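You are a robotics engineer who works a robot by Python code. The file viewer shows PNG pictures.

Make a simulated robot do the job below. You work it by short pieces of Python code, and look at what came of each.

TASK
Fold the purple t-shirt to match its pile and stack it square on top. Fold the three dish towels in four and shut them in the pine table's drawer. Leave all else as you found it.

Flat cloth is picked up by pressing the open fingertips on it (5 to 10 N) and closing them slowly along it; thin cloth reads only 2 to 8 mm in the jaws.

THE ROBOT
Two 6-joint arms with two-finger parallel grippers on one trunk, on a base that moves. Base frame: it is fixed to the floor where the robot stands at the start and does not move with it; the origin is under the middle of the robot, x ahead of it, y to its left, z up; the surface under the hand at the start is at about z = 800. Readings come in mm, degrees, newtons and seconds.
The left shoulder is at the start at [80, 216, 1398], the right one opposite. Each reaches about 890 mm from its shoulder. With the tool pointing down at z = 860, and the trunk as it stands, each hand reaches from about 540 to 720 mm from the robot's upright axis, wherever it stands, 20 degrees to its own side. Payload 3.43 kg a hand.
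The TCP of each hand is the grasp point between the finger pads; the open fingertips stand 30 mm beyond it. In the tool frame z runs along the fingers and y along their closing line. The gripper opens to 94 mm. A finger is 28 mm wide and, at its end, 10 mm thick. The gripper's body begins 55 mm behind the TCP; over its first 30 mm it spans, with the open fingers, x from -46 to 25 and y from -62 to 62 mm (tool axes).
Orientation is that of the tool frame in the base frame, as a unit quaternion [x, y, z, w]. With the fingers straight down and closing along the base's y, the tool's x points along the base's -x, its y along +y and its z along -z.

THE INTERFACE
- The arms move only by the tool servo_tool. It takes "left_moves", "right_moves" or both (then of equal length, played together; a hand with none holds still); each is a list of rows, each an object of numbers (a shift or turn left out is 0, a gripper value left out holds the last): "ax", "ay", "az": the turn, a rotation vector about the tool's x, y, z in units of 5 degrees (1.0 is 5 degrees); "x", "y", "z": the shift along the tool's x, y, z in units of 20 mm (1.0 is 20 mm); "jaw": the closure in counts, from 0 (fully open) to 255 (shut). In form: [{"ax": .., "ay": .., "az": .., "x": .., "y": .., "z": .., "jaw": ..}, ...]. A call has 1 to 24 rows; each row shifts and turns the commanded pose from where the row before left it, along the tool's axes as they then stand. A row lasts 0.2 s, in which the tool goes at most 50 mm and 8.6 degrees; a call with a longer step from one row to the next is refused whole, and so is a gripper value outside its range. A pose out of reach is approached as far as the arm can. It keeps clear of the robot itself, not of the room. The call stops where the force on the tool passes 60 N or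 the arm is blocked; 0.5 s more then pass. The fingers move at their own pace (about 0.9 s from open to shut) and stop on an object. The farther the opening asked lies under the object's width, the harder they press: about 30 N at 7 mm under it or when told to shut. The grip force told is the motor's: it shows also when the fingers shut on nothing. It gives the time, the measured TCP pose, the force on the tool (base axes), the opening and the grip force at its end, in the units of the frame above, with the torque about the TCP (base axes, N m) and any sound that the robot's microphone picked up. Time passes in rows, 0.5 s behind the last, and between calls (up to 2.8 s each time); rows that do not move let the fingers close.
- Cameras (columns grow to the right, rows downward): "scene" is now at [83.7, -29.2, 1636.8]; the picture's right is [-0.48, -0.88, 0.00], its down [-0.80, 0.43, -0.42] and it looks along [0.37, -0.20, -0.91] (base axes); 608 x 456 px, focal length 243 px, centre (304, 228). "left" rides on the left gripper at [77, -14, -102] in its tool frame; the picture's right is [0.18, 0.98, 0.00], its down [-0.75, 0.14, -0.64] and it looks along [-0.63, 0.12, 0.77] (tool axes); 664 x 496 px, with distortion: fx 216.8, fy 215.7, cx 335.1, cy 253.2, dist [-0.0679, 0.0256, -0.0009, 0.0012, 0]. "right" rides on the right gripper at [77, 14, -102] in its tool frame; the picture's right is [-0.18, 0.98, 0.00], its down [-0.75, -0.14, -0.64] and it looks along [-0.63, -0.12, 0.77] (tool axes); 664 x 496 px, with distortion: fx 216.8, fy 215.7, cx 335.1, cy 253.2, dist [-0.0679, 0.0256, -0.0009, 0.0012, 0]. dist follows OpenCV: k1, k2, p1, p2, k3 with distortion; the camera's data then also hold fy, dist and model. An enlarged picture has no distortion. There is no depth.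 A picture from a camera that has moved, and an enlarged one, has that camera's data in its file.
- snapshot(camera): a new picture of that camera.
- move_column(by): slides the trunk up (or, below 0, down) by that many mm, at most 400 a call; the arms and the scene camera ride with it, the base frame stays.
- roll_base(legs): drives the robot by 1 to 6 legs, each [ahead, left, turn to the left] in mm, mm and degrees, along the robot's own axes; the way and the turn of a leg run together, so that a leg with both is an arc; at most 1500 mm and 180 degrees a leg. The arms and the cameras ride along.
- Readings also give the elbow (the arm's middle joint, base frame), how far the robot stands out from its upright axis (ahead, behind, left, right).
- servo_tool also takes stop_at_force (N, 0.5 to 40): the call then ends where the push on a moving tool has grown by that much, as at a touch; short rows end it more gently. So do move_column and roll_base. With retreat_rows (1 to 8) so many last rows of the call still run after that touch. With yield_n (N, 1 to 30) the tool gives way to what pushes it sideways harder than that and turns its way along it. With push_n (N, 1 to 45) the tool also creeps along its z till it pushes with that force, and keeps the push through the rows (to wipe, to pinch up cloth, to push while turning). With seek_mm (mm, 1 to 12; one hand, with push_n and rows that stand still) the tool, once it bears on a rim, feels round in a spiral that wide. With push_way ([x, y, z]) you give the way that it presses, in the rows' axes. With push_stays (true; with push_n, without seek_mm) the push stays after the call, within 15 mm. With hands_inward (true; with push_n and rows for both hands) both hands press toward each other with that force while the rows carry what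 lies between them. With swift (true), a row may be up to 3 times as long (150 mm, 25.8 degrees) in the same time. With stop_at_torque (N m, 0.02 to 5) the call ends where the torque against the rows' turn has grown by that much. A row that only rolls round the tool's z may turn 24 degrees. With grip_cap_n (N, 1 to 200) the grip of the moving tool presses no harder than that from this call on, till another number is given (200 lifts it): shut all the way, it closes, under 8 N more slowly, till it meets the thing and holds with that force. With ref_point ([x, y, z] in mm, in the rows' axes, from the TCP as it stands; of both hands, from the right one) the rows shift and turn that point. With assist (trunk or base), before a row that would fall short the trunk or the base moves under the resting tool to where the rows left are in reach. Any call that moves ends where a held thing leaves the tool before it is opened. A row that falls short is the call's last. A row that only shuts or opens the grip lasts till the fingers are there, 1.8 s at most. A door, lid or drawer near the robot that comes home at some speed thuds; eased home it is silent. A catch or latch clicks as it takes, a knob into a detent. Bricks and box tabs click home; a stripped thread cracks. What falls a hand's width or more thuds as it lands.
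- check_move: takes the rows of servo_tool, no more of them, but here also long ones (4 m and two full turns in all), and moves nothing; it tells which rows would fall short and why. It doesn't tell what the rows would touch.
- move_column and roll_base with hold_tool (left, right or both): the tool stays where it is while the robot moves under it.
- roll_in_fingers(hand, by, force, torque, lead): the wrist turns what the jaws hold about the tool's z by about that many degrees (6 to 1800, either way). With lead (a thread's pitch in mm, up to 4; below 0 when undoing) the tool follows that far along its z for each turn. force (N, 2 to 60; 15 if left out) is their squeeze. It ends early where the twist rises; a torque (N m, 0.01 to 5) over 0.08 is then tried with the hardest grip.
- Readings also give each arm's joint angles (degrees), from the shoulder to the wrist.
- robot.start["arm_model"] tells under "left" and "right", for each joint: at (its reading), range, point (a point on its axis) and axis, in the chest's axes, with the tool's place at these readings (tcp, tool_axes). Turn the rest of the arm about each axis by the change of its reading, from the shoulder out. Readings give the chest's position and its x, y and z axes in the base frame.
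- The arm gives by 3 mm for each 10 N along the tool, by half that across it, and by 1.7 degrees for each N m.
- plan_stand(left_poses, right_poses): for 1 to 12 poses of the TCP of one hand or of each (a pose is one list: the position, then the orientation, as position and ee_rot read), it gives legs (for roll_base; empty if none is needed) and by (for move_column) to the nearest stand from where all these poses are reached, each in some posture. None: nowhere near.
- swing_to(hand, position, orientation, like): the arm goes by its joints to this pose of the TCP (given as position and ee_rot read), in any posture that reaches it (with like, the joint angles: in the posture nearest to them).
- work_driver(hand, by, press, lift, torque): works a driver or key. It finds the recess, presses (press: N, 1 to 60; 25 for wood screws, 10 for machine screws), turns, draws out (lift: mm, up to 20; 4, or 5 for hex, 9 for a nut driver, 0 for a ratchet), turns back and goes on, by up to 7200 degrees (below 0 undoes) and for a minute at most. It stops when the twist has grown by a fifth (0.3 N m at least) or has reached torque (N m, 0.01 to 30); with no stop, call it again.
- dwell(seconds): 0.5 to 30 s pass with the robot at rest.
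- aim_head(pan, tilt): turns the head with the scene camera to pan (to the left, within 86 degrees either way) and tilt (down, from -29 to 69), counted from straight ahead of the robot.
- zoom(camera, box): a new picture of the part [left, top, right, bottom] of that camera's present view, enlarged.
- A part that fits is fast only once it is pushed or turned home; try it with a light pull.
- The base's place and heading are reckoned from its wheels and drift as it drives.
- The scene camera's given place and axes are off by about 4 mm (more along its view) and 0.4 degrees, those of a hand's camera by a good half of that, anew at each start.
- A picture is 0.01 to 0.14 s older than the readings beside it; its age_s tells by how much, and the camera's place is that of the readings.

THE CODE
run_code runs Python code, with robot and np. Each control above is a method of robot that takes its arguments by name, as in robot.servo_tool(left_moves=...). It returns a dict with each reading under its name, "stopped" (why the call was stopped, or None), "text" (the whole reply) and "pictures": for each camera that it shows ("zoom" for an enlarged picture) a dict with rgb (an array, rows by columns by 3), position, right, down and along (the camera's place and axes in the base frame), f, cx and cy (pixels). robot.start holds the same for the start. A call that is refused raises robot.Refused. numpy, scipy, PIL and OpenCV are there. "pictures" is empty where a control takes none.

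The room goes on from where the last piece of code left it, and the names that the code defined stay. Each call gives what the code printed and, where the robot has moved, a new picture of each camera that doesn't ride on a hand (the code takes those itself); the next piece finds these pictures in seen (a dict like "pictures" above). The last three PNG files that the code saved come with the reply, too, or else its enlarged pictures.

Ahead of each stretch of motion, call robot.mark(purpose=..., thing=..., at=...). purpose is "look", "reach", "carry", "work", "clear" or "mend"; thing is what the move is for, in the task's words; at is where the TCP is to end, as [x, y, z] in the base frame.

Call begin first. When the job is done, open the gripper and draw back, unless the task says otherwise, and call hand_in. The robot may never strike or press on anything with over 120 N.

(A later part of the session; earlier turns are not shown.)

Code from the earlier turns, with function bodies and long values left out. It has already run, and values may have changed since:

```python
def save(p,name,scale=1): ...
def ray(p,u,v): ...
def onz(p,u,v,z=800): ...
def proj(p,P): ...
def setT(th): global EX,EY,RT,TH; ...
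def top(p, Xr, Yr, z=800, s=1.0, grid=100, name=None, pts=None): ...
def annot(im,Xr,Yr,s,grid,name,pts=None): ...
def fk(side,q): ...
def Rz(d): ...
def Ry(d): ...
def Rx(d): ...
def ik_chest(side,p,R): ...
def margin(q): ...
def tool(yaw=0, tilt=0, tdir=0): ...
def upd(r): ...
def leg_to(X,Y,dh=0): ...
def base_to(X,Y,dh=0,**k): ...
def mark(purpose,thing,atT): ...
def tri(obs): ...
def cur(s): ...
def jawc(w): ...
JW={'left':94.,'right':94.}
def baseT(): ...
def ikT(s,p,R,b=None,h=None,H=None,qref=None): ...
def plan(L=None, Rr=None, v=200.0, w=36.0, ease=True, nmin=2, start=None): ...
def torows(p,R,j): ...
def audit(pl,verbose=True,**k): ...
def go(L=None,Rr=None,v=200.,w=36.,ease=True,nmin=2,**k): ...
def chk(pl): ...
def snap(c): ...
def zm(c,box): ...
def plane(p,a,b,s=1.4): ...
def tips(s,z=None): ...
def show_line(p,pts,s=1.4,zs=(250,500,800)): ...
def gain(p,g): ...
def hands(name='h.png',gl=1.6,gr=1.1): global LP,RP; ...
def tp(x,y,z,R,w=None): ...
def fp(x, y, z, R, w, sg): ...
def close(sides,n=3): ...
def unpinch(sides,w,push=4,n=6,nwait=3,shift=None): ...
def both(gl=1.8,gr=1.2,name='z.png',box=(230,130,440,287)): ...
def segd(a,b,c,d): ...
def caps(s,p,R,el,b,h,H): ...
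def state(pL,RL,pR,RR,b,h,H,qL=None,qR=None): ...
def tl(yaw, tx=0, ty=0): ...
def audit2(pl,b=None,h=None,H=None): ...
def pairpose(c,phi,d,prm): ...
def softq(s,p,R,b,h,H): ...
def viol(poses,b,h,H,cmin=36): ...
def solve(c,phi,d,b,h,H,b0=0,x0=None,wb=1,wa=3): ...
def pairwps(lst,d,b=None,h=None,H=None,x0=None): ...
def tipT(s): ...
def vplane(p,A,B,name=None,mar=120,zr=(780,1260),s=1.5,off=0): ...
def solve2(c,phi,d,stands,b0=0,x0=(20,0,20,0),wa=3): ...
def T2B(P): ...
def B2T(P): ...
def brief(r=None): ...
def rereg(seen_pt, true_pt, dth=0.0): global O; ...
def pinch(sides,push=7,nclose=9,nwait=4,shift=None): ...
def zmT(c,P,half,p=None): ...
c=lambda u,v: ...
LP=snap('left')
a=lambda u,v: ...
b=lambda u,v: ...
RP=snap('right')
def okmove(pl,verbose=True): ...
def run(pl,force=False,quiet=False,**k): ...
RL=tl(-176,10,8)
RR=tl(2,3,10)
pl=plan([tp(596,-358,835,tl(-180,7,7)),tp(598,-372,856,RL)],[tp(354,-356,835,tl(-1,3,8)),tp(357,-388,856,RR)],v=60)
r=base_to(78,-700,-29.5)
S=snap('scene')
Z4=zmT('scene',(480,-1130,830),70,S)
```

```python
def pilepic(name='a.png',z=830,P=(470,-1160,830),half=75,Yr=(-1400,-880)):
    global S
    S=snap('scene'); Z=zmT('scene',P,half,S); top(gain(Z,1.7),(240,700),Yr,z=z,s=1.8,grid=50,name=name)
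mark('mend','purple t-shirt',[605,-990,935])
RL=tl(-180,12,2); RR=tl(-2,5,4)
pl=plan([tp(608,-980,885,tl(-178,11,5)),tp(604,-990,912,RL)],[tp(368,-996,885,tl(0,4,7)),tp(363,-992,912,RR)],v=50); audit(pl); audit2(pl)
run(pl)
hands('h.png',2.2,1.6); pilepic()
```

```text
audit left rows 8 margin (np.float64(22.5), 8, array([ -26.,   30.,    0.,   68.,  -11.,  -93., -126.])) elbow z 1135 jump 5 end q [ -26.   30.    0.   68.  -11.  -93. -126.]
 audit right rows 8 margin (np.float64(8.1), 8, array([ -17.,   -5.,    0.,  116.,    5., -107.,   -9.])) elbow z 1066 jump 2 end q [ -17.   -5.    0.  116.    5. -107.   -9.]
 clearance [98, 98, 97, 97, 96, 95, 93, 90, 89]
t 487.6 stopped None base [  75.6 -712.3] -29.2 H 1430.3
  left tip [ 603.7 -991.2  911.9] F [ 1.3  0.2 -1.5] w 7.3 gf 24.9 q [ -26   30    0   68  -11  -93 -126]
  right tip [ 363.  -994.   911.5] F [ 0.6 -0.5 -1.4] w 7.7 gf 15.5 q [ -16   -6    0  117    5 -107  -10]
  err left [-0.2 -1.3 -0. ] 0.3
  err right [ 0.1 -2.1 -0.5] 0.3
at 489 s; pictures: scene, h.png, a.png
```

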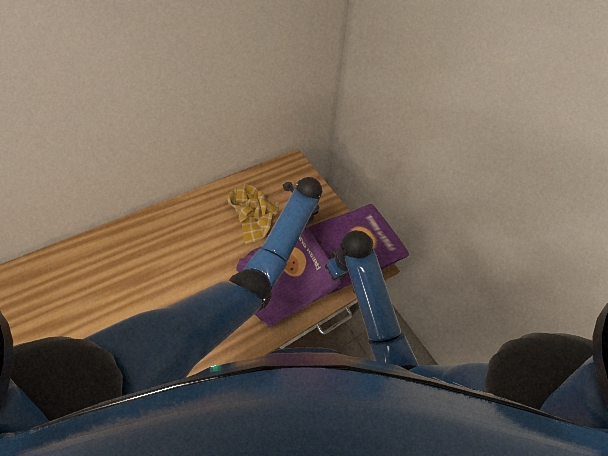

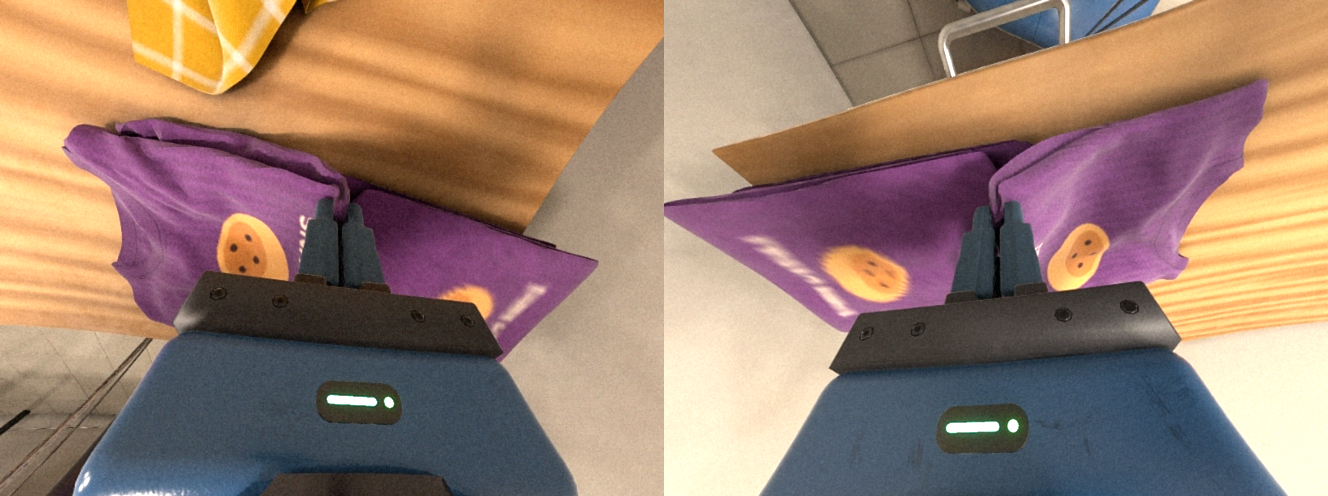

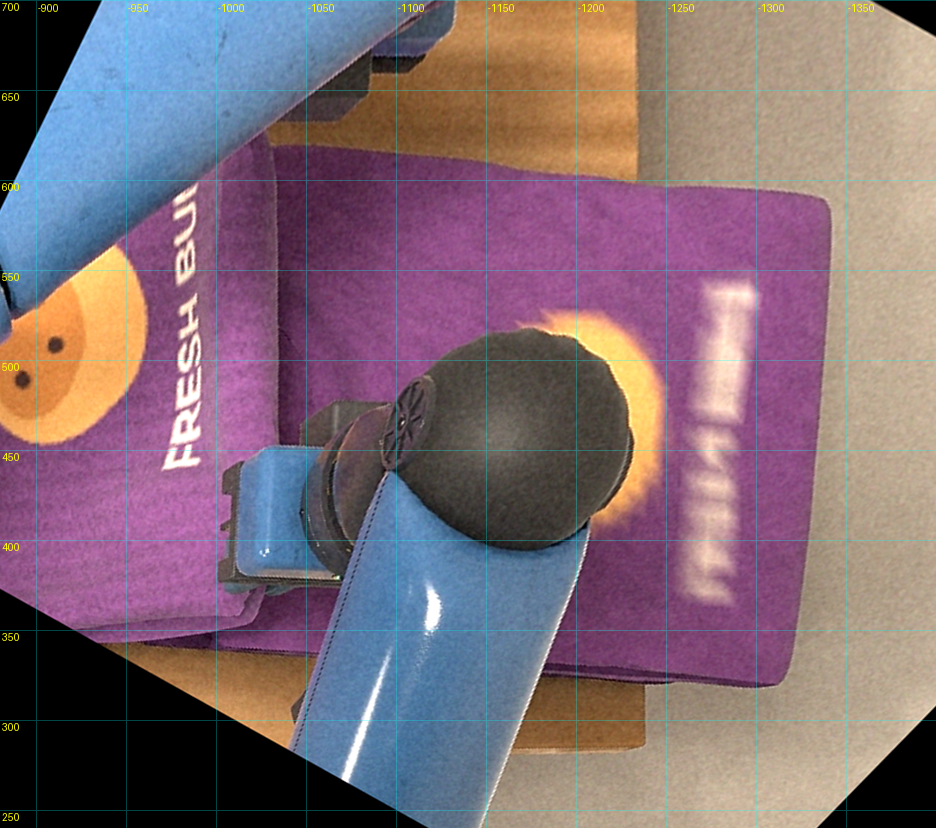

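```python
r=base_to(70,-765,-29.2); brief(r)
hands('h.png',2.2,1.6); pilepic()
```

```text
t 490.7 stopped None base [  67.5 -766.1] -29.4 H 1430.3
  left tip [  595.8 -1049.9   910.6] F [ 1.   0.6 -0.8] w 7.3 gf 24.4 q [ -26   30    0   68  -11  -93 -126]
  right tip [  355.1 -1052.2   910.4] F [ 1.  -0.5 -0.6] w 7.7 gf 15.5 q [ -16   -6    0  117    5 -107  -10]
at 492 s; pictures: scene, h.png, a.png
```

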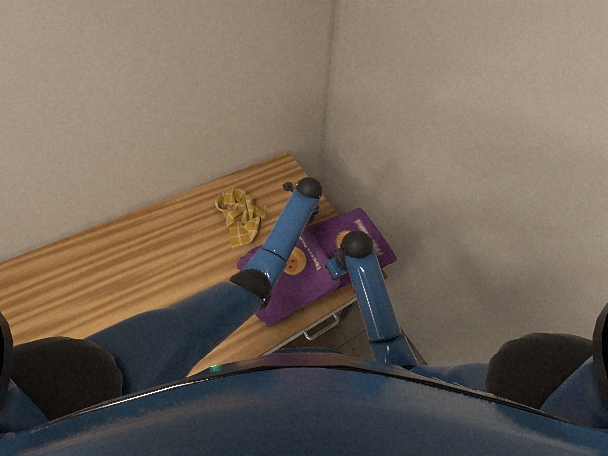

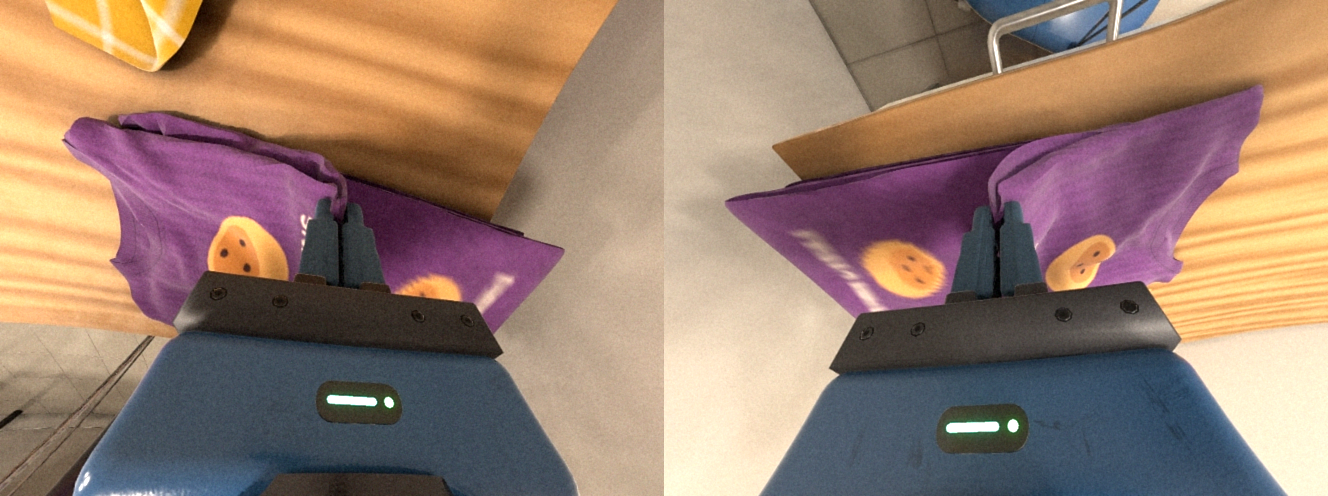

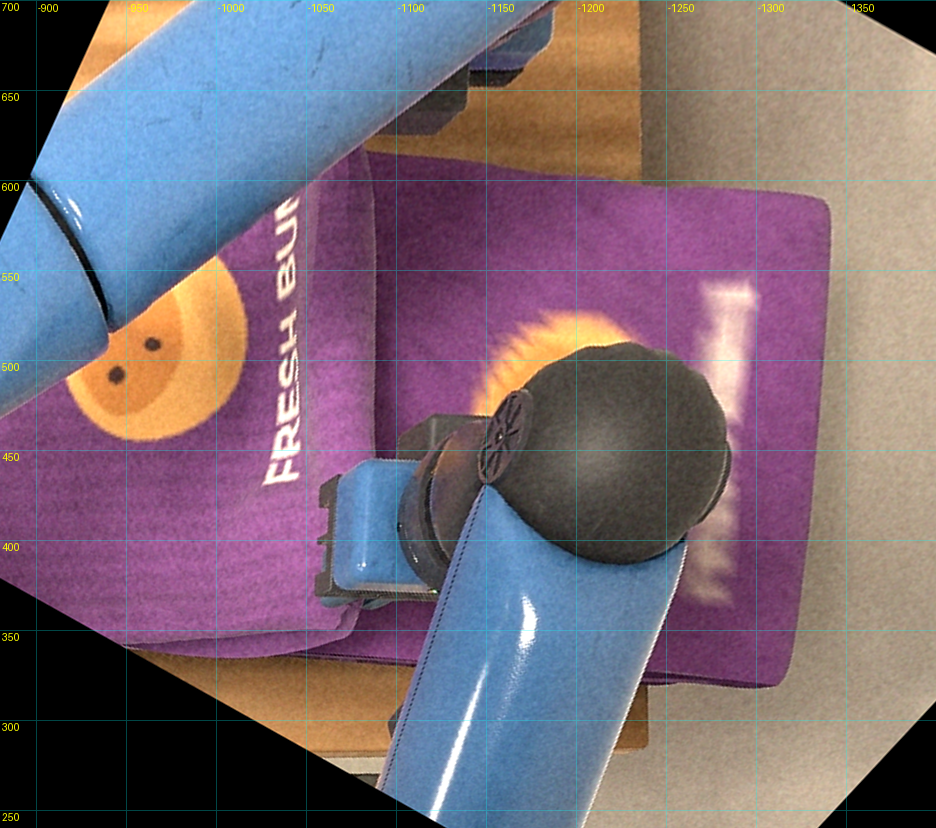

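```python
r=base_to(70,-808,-31.8); brief(r)
hands('h.png',2.2,1.6); pilepic()
```

```text
t 493.1 stopped None base [  71.6 -805.8] -31.6 H 1430.2
  left tip [  586.7 -1113.3   910.3] F [ 0.7 -0.1 -1.7] w 7.3 gf 24.5 q [ -26   30    0   68  -11  -93 -126]
  right tip [  346.1 -1105.3   910.2] F [-0.7 -1.1 -0.2] w 7.7 gf 15.6 q [ -16   -6    0  117    5 -107  -10]
at 494 s; pictures: scene, h.png, a.png
```

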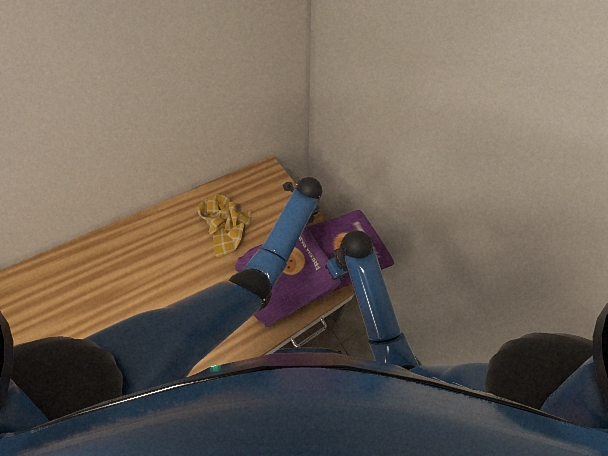

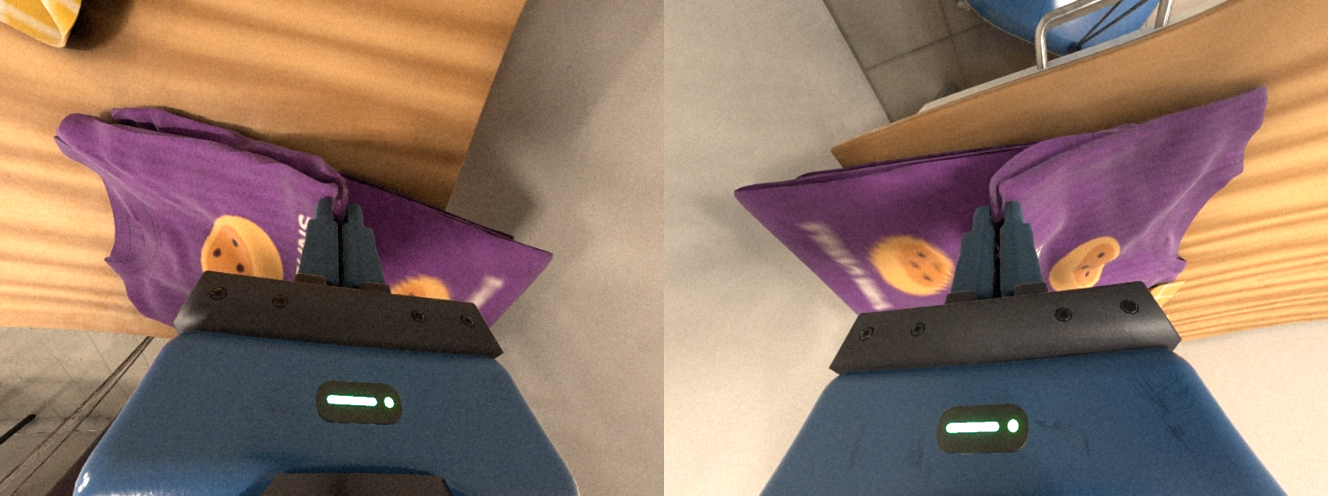

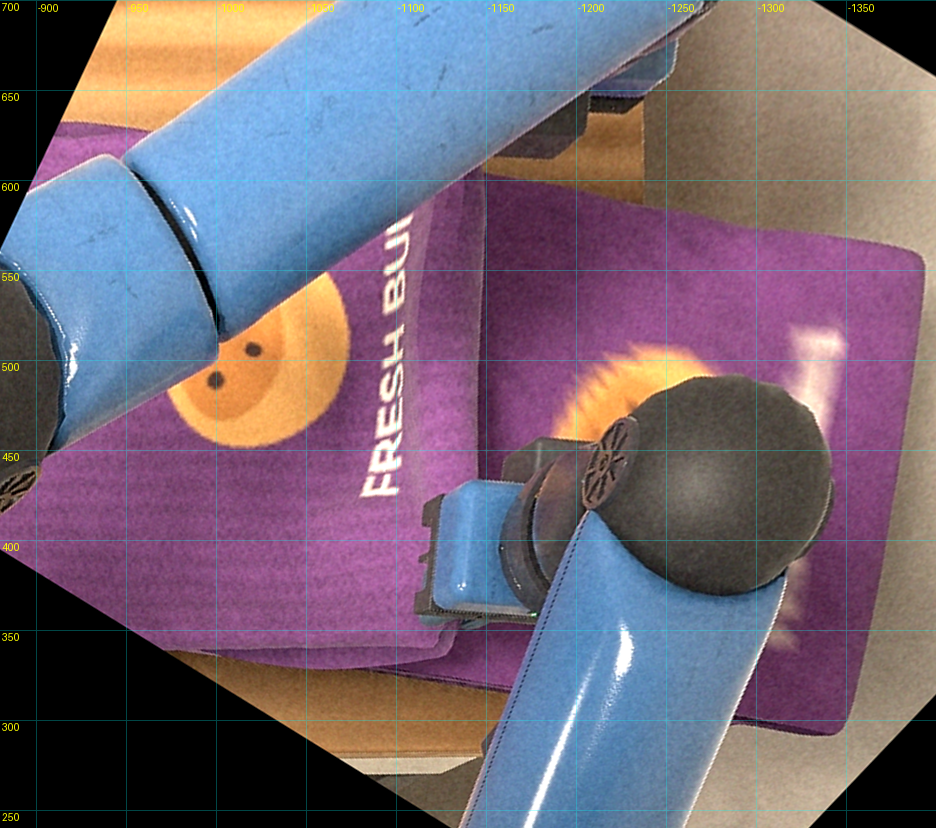

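```python
save(gain(RP,1.3),'a.png',1.5); save(gain(LP,1.8),'b.png',1.5)
ZS=zm('scene',(330,250,490,370)); save(gain(ZS,1.8),'c.png',1.5)
```

```text
at 494 s; pictures: a.png, b.png, c.png
```

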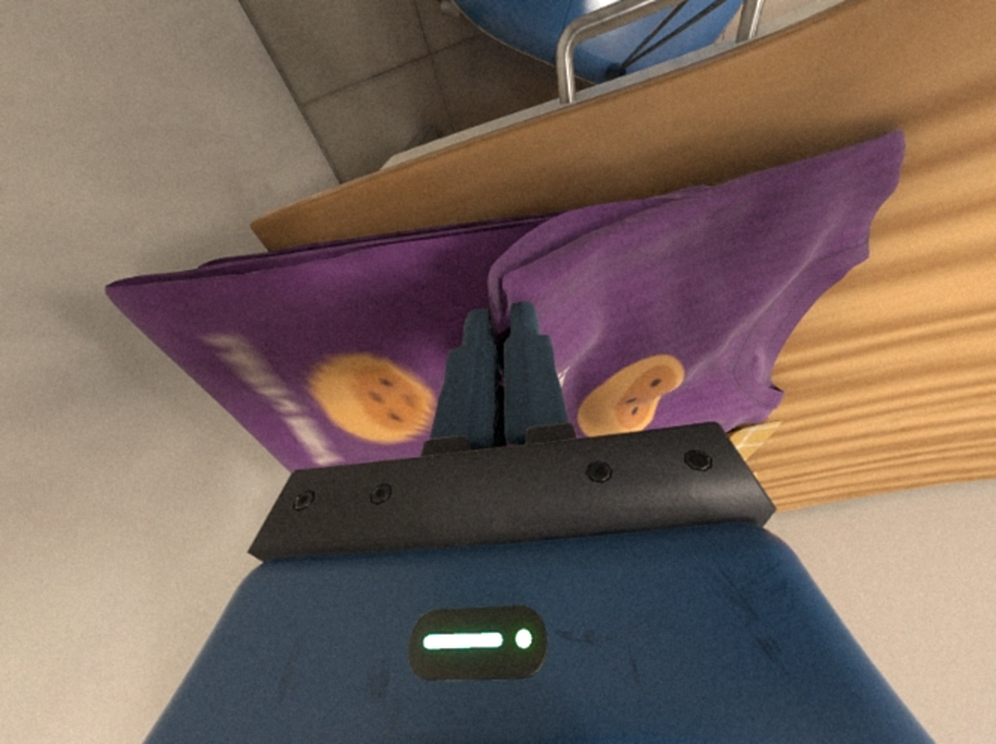

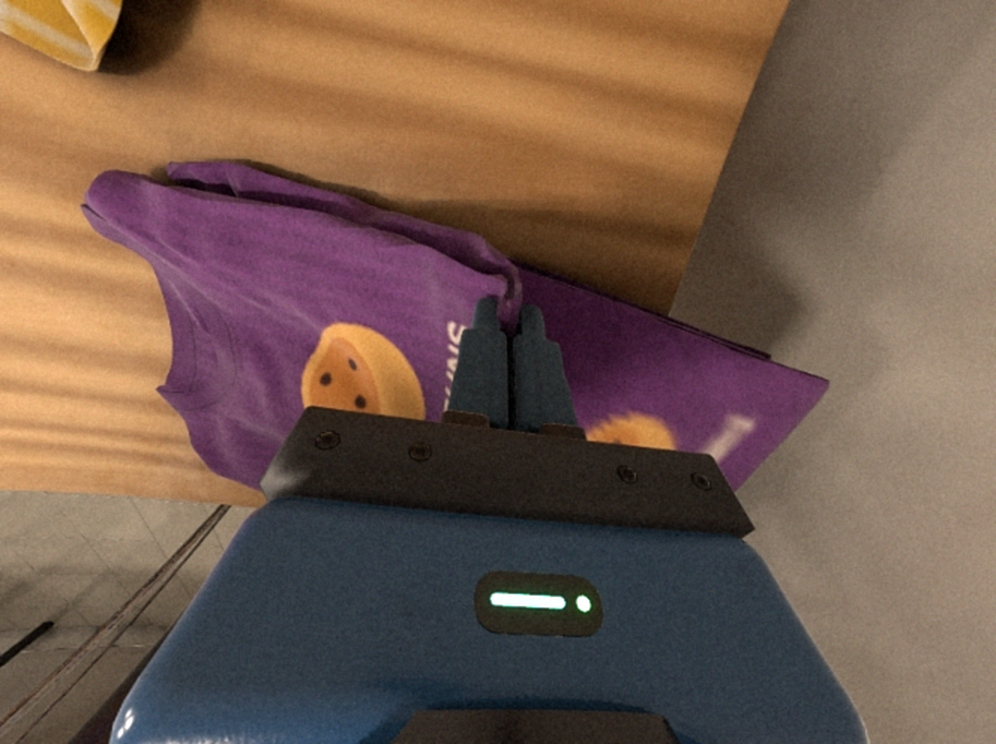

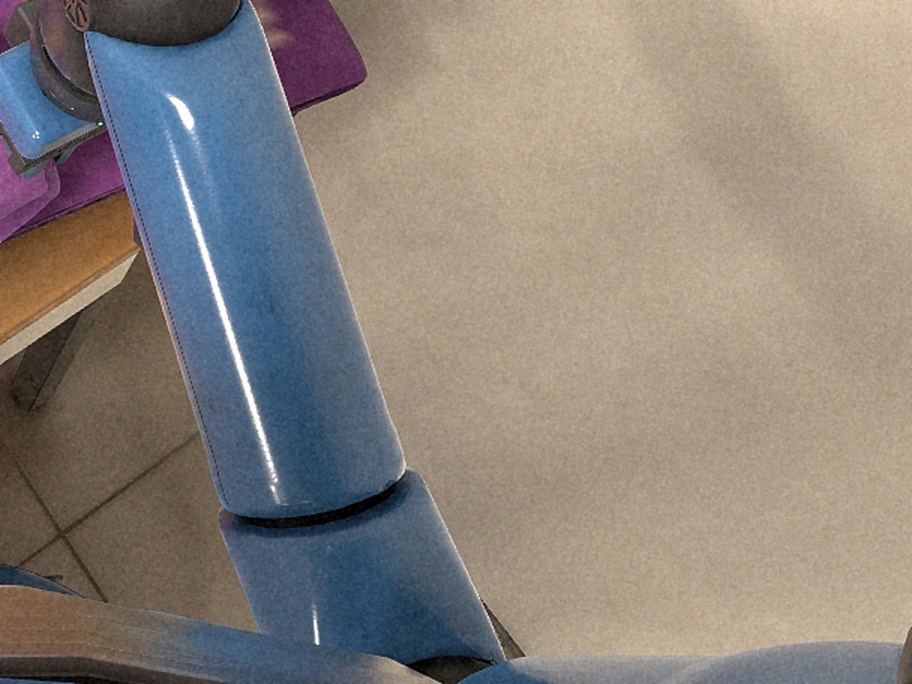

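```python
oz=lambda p,u,v,z,k=1.5:B2T(onz(p,u/k,v/k,z)).round()
print('wall',oz(RP,240,0,0),oz(RP,338,180,0),oz(ZS,525,655,0),oz(ZS,485,602,0))
print('leg foot',oz(ZS,32,408,0))
print('table corner',oz(RP,251,224,800),'end',oz(LP,670,312,800),oz(LP,788,2,800))
print('top near corner',tri([(RP,107/1.5,290/1.5),(ZS,366/1.5,80/1.5)]))
for z in (825,830,835): print(z,'top near',oz(RP,107,290,z),'top far',oz(LP,828,380,z))
for z in (808,814): print(z,'low near',oz(RP,198,266,z),'low far',oz(LP,771,356,z))
print('tail',oz(RP,902,130,808),oz(RP,868,258,803),oz(RP,783,393,810),oz(LP,83,208,810),oz(LP,158,388,803),oz(LP,170,165,806))
```

```text
wall [   40. -1492.     0.] [  363. -1493.     0.] [ -154. -1505.     0.] [  -96. -1505.     0.]
leg foot [  321. -1207.     0.]
table corner [  288. -1251.   800.] end [  582. -1249.   800.] [  761. -1246.   800.]
top near corner (array([  291.3, -1341.3,   834. ]), [1.1, 1.1])
825 top near [  294. -1353.   825.] top far [  552. -1392.   825.]
830 top near [  293. -1347.   830.] top far [  554. -1386.   830.]
835 top near [  292. -1340.   835.] top far [  556. -1379.   835.]
808 low near [  300. -1300.   808.] low far [  561. -1347.   808.]
814 low near [  299. -1295.   814.] low far [  563. -1341.   814.]
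tail [ 351. -833.  808.] [ 448. -795.  803.] [ 610. -813.  810.] [ 597. -818.  810.] [ 447. -804.  803.] [ 633. -880.  806.]
at 494 s; pictures: none, as the robot has not moved
```

```python
RL=tl(-182,12,6); RR=tl(-4,5,12)
pl=plan([tp(586,-1120,875,RL),tp(585,-1124,846,RL)],[tp(345,-1112,875,RR),tp(344,-1116,846,RR)],v=60); audit(pl); audit2(pl)
mark('mend','purple t-shirt',[585,-1124,875])
run(pl,quiet=True)
mv={s+'_moves':[dict(jaw=jawc(w)) for w in (18,26,34,40,40)] for s in ('left','right')}
upd(robot.servo_tool(**mv)); JW['left']=JW['right']=40.
RA=tl(-182,6,-6); RB=tl(40,6,-8)
pl=plan([tp(582,-1127,880,RL,42),tp(560,-1125,915,tl(-182,10,2),46),tp(470,-1118,915,RA,50)],
        [tp(342,-1122,880,RR,42),tp(350,-1170,910,tl(8,6,4),60),tp(390,-1310,905,RB,90)],v=150,w=40); audit(pl); audit2(pl); print(okmove(pl))
```

```text
audit left rows 7 margin (np.float64(19.8), 7, array([ -28.,   39.,    0.,   40.,  -14.,  -78., -120.])) elbow z 1139 jump 5 end q [ -28.   39.    0.   40.  -14.  -78. -120.]
 audit right rows 7 margin (np.float64(8.1), 0, array([ -15.,   -6.,    0.,  116.,    6., -107.,  -11.])) elbow z 1066 jump 2 end q [ -7.  -5.   0. 103.  13. -98. -18.]
 clearance [91, 93, 97, 100, 102, 103, 103, 104]
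 audit left rows 9 margin (np.float64(17.5), 9, array([ -34.,   19.,    0.,   87.,   -3.,  -97., -117.])) elbow z 1099 jump 9 end q [ -34.   19.    0.   87.   -3.  -97. -117.]
 audit right rows 9 margin (np.float64(7.8), 3, array([  -6.,   -3.,    0.,  113.,    9., -107.,  -28.])) elbow z 1066 jump 9 end q [  4.  10.   0.  97.  -3. -97. -76.]
 clearance [104, 103, 103, 104, 99, 85, 73, 66, 67, 72]
True
at 503 s; pictures: scene
```

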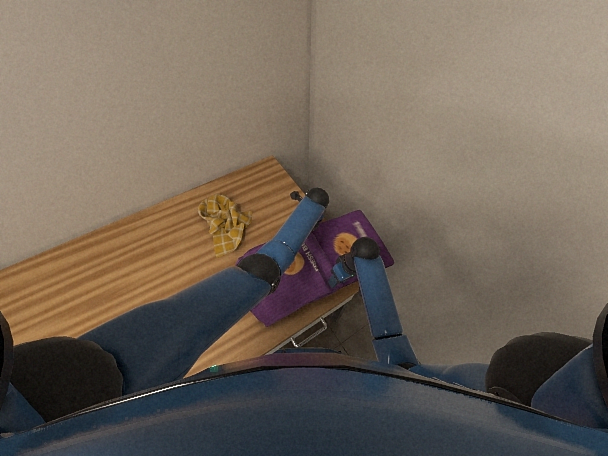

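```python
run(pl)
hands('h.png',2.2,1.6)
top(gain(LP,2.4),(300,660),(-1250,-900),z=845,s=2.4,grid=50,name='a.png')
top(gain(RP,1.7),(260,620),(-1420,-1070),z=834,s=2.4,grid=50,name='b.png')
```

```text
t 508.9 stopped None base [  73.2 -810.6] -31.5 H 1430.3
  left tip [  469.9 -1117.8   909.2] F [ 0.9  0.3 -0.6] w 47.9 gf 0.1 q [ -34   19    0   85   -3  -97 -116]
  right tip [  390.9 -1310.7   905. ] F [-0.3 -1.2  0.2] w 90.3 gf 0.0 q [  4  11   0  96  -3 -97 -76]
  err left [-0.1 -0.1 -5.8] 0.7
  err right [ 1.1 -0.8  0.1] 0.3
at 509 s; pictures: scene, h.png, a.png, b.png
```

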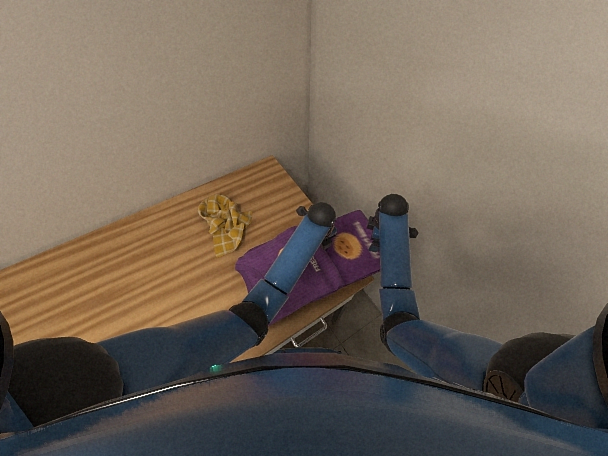

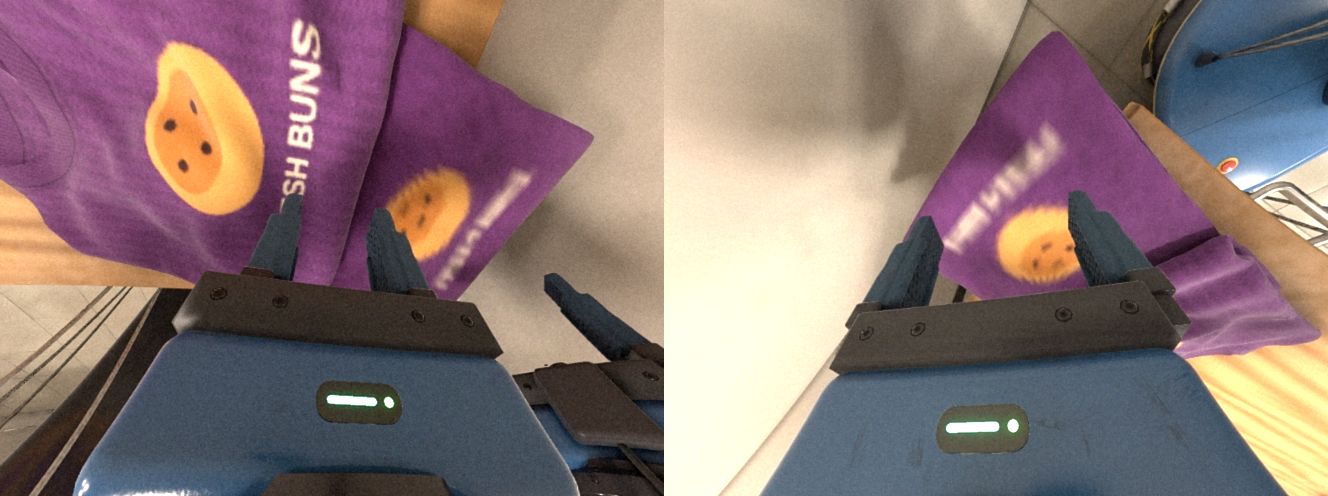

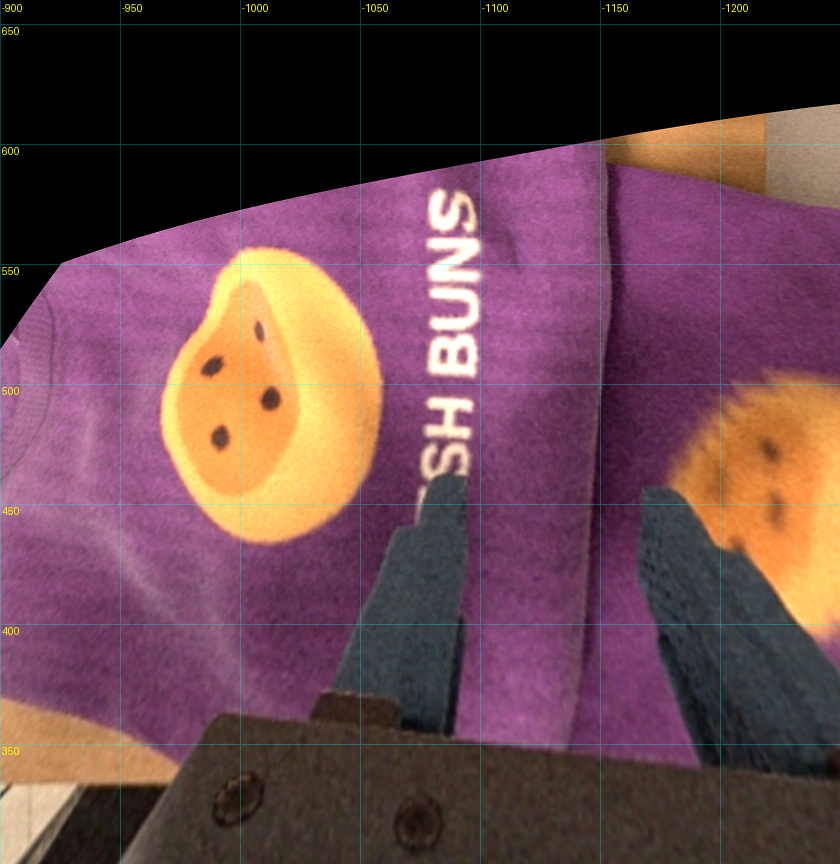

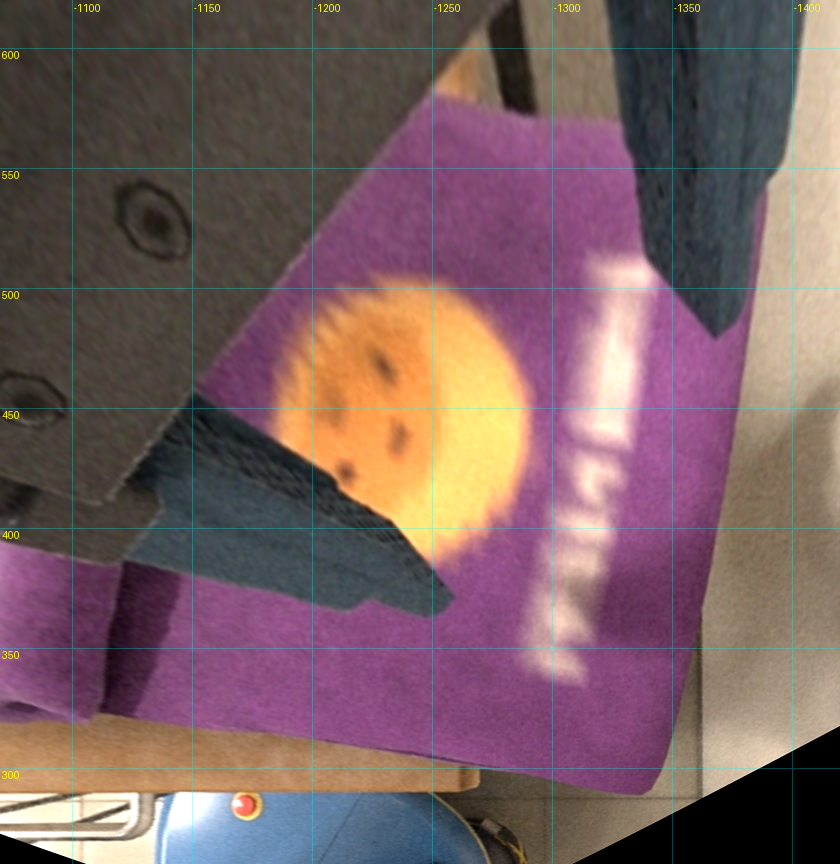

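```python
RA=tl(-184,4,4); RB=tl(82,3,-22)
pl=plan([tp(468,-1123,890,tl(-183,5,0),54),tp(467,-1125,870,RA,54),tp(467,-1125,841,RA,54)],
        [tp(415,-1385,890,tl(68,4,-18),94),tp(421,-1406,860,RB,94),tp(421,-1406,811,RB,94)],v=110,w=40); audit(pl); audit2(pl); print(okmove(pl))
for i in range(0,len(pl['right'][0]),2):
    p,R=pl['right'][0][i],pl['right'][1][i]; print((p+R@np.array([118,14,-125])).round(),end=' ')
```

```text
audit left rows 9 margin (np.float64(17.4), 2, array([ -35.,   20.,    0.,   82.,   -4.,  -98., -117.])) elbow z 1099 jump 5 end q [ -36.   27.    0.   61.   -5.  -90. -116.]
 audit right rows 9 margin (np.float64(17.5), 0, array([  4.,  10.,   0.,  96.,  -3., -97., -76.])) elbow z 1081 jump 8 end q [   5.   21.    0.   62.  -17.  -68. -114.]
 clearance [70, 77, 87, 97, 94, 87, 80, 79, 79, 79]
True
[  276. -1355.  1057.] [  305. -1396.  1064.] [  341. -1433.  1066.] [  379. -1455.  1048.] [  382. -1455.  1007.]
at 509 s; pictures: scene
```

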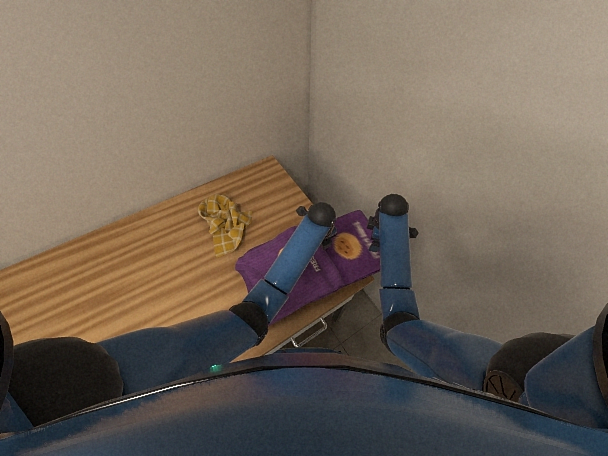

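```python
mark('mend','the pile',[421,-1395,838])
run(pl,stop_at_force=12) if False else run(pl)
close(['left'],n=7)
hands('h.png',2.2,1.6); both(2.4,1.7)
```

```text
t 511.0 stopped None base [  73.2 -810.6] -31.5 H 1430.4
  left tip [  467.1 -1125.6   842.4] F [1.1 0.8 0.9] w 54.2 gf 0.6 q [ -36   27    0   61   -5  -90 -117]
  right tip [  421.2 -1405.2   811. ] F [ 2.5 -0.7  1.9] w 93.1 gf 0.1 q [   5   22    0   61  -17  -68 -114]
  err left [ 0.1 -0.5  1.4] 0.4
  err right [0.2 0.8 0. ] 0.1
t 514.9 stopped None base [  73.2 -810.6] -31.5 H 1430.4
  left tip [  467.5 -1124.8   843.9] F [1.6 2.4 4.9] w 6.3 gf 30.3 q [ -36   27    0   61   -5  -90 -117]
  right tip [  420.9 -1404.6   811.5] F [ 2.7 -0.9  2.1] w 93.1 gf 0.0 q [   5   22    0   61  -17  -68 -114]
at 516 s; pictures: scene, h.png, z.png
```

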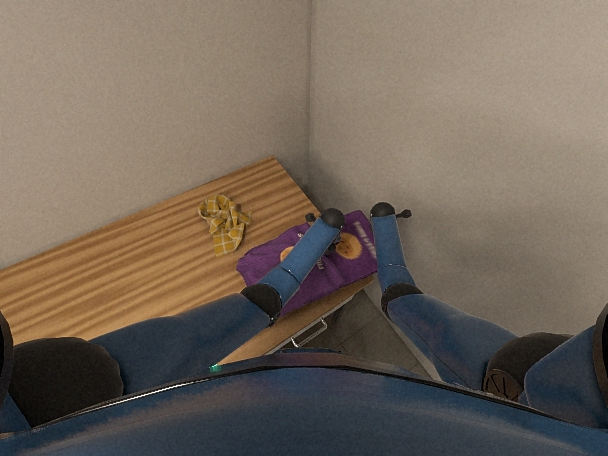

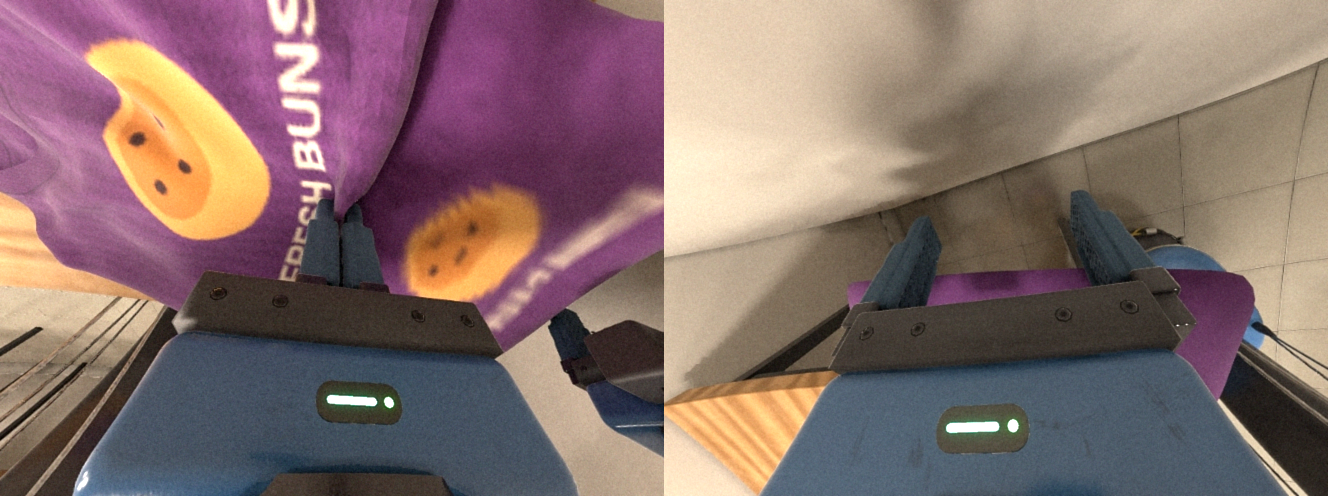

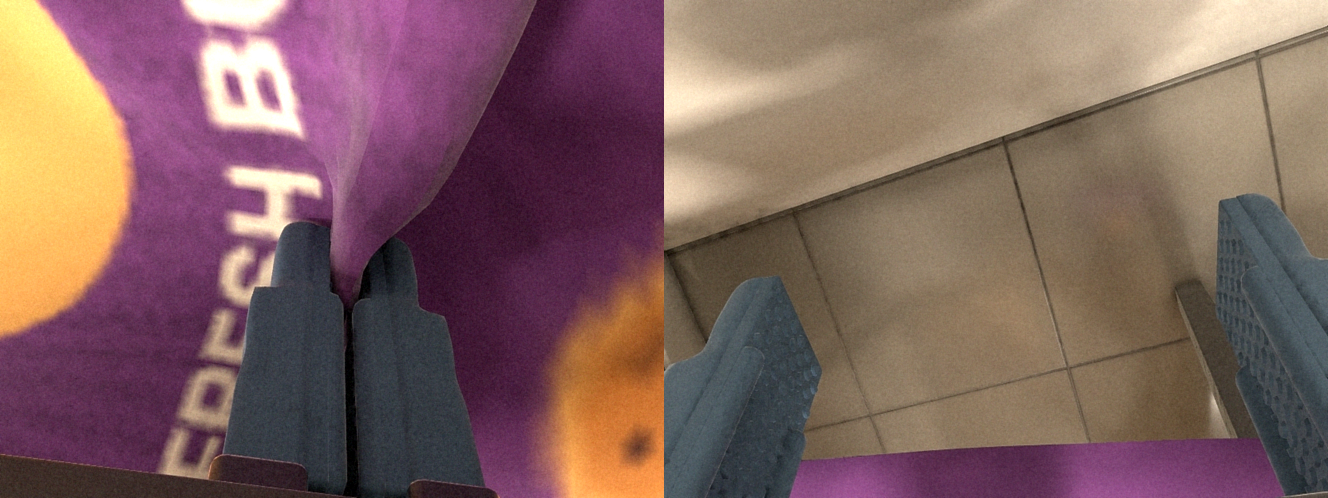

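```python
pl=plan([tp(468,-1125,858,RA),tp(472,-1122,860,tl(-183,4,-8))],
        [tp(423,-1392,811,RB,94),tp(450,-1290,811,tl(86,3,-14),94)],v=55,w=30); audit(pl); audit2(pl)
mark('mend','the pile',[450,-1285,840])
run(pl)
hands('h.png',2.2,1.6)
S=snap('scene'); top(gain(S,1.6),(240,720),(-1380,-700),z=834,s=1.5,grid=50,name='a.png')
```

```text
audit left rows 12 margin (np.float64(21.8), 2, array([ -36.,   26.,    0.,   65.,   -5.,  -93., -117.])) elbow z 1097 jump 1 end q [ -33.   18.    0.   78.   -0.  -87. -119.]
 audit right rows 12 margin (np.float64(37.0), 12, array([  -6.,   17.,    0.,   70.,  -12.,  -78., -110.])) elbow z 1094 jump 1 end q [  -6.   17.    0.   70.  -12.  -78. -110.]
 clearance [79, 76, 66, 62, 57, 53, 49, 45, 40, 36, 31, 26, 24]
t 519.2 stopped None base [  73.3 -810.6] -31.5 H 1430.3
  left tip [  472.5 -1122.4   857.7] F [ 1.2  1.4 -0.1] w 6.3 gf 29.8 q [ -32   18    0   77    0  -86 -119]
  right tip [  450.2 -1291.4   810.9] F [ 1.2 -4.9  1.5] w 93.1 gf 0.0 q [  -6   17    0   69  -12  -77 -110]
  err left [ 0.5 -0.4 -2.3] 0.2
  err right [ 0.1 -1.3 -0.2] 0.3
at 520 s; pictures: scene, h.png, a.png
```

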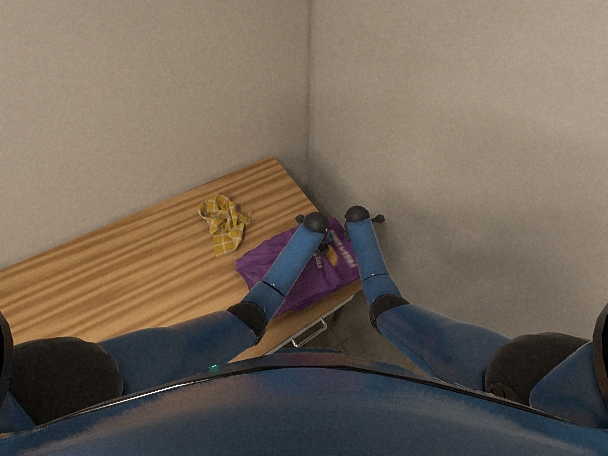

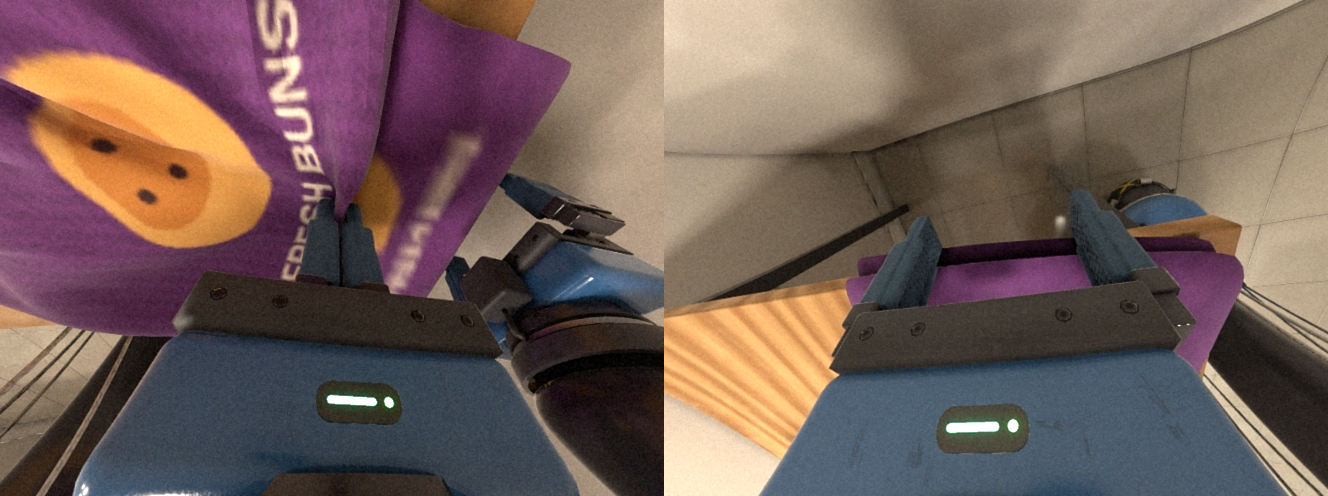

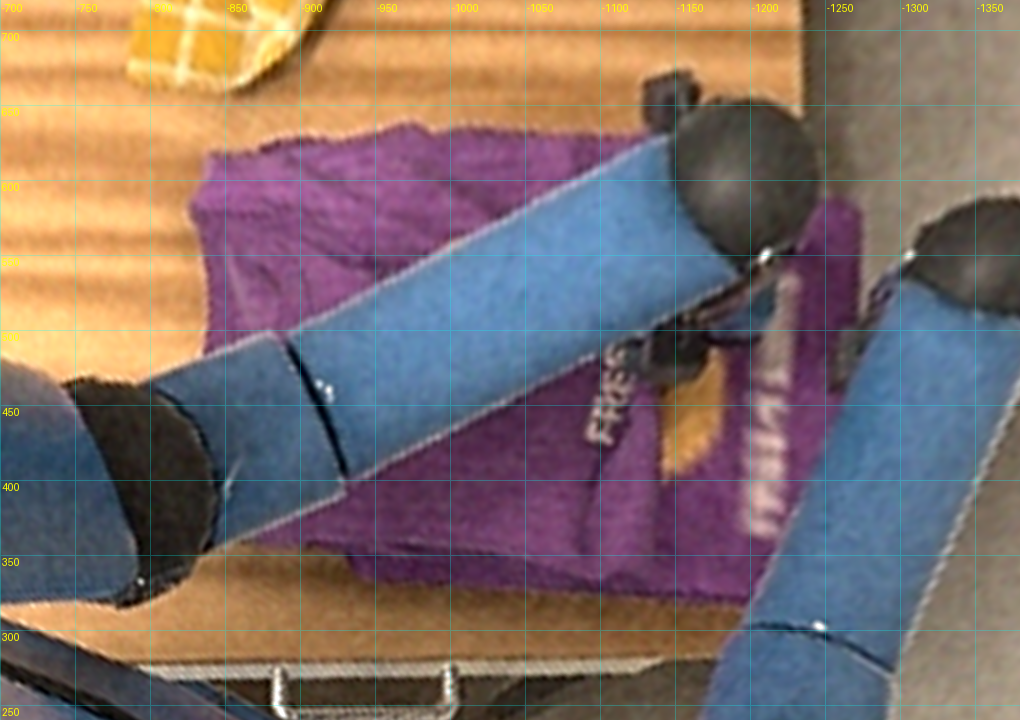

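```python
for tyl,tyr in ((-38,4),(-45,8),(-45,14)):
    RA=tl(-180,4,tyl); RB=tl(93,3,tyr)
    pl=plan([tp(474,-1121,862,tl(-182,4,tyl*0.8)),tp(484,-1118,863,RA),tp(497,-1050,860,RA)],
        [tp(453,-1281,811,tl(87,3,-4),94),tp(478,-1205,809,tl(90,3,tyr),94),tp(500,-1128,809,RB,94)],v=55,w=30); audit(pl); audit2(pl); print(okmove(pl))
```

```text
audit left rows 19 margin (np.float64(28.7), 0, array([ -33.,   18.,    0.,   77.,   -0.,  -86., -119.])) elbow z 1066 jump 6 end q [ -15.   -4.    0.   97.   25.  -63. -139.]
 audit right rows 19 margin (np.float64(30.5), 13, array([ -11.,   20.,    0.,   66.,    5.,  -85., -112.])) elbow z 1094 jump 3 end q [ -18.   20.    0.   66.    5.  -84. -107.]
 clearance [25, 36, 55, 74, 90, 95, 94, 87, 78, 68, 58, 50, 44, 40, 38, 38, 38, 40, 42, 43]
True
 audit left rows 20 margin (np.float64(25.0), 20, array([ -12.,   -6.,    0.,   96.,   34.,  -57., -147.])) elbow z 1066 jump 6 end q [ -12.   -6.    0.   96.   34.  -57. -147.]
 audit right rows 20 margin (np.float64(29.6), 12, array([  -7.,   22.,    0.,   63.,    8.,  -85., -115.])) elbow z 1094 jump 2 end q [ -16.   21.    0.   65.    9.  -85. -109.]
 clearance [25, 35, 53, 71, 86, 101, 102, 98, 91, 82, 73, 64, 57, 51, 47, 45, 45, 45, 47, 49, 51]
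True
 audit left rows 20 margin (np.float64(25.0), 20, array([ -12.,   -6.,    0.,   96.,   34.,  -57., -147.])) elbow z 1066 jump 6 end q [ -12.   -6.    0.   96.   34.  -57. -147.]
 audit right rows 20 margin (np.float64(28.6), 12, array([  -4.,   24.,    0.,   58.,   14.,  -86., -119.])) elbow z 1094 jump 2 end q [ -14.   22.    0.   61.   14.  -85. -112.]
 clearance [25, 35, 53, 70, 85, 100, 103, 100, 95, 87, 79, 72, 66, 59, 54, 52, 51, 51, 53, 55, 56]
True
at 524 s; pictures: scene
```

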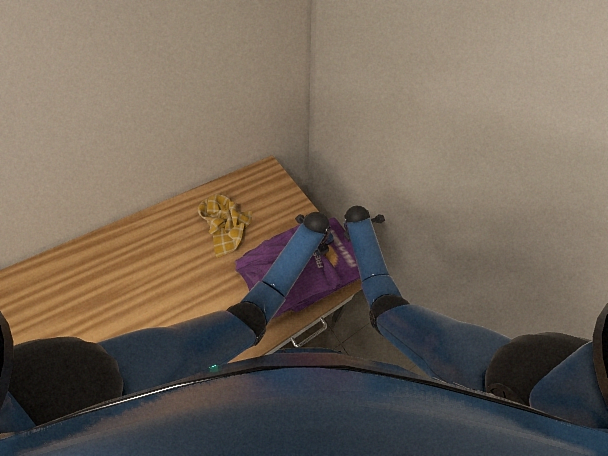

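```python
RA=tl(-180,4,-45); RB=tl(91,3,10)
pl=plan([tp(474,-1121,862,tl(-182,4,-36)),tp(485,-1116,863,RA)],
        [tp(453,-1281,811,tl(87,3,-4),94),tp(484,-1180,808,RB,94)],v=55,w=30); audit(pl); audit2(pl)
mark('mend','the pile',[500,-1135,838])
run(pl)
hands('h.png',2.2,1.6)
S=snap('scene'); Z=zmT('scene',(480,-1000,840),75,S); top(gain(Z,1.7),(260,720),(-1280,-720),z=840,s=1.7,grid=50,name='a.png')
```

```text
audit left rows 15 margin (np.float64(28.7), 0, array([ -33.,   18.,    0.,   77.,   -0.,  -86., -119.])) elbow z 1068 jump 6 end q [ -21.    0.    0.   89.   29.  -53. -137.]
 audit right rows 15 margin (np.float64(29.5), 15, array([  -9.,   22.,    0.,   63.,   10.,  -86., -115.])) elbow z 1094 jump 2 end q [  -9.   22.    0.   63.   10.  -86. -115.]
 clearance [25, 35, 53, 70, 85, 100, 102, 101, 98, 93, 86, 78, 68, 57, 45, 40]
t 527.2 stopped None base [  73.2 -810.6] -31.5 H 1430.3
  left tip [  484.2 -1116.4   862.5] F [-0.1 -0.6  0.2] w 5.9 gf 30.1 q [ -21    1    0   89   28  -53 -138]
  right tip [  484.3 -1181.1   810. ] F [-1.2 -6.7  5.7] w 93.1 gf 0.1 q [  -9   22    0   62   10  -86 -115]
  err left [-0.8 -0.5 -0.4] 0.2
  err right [ 0.3 -1.2  2. ] 0.2
at 528 s; pictures: scene, h.png, a.png
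```

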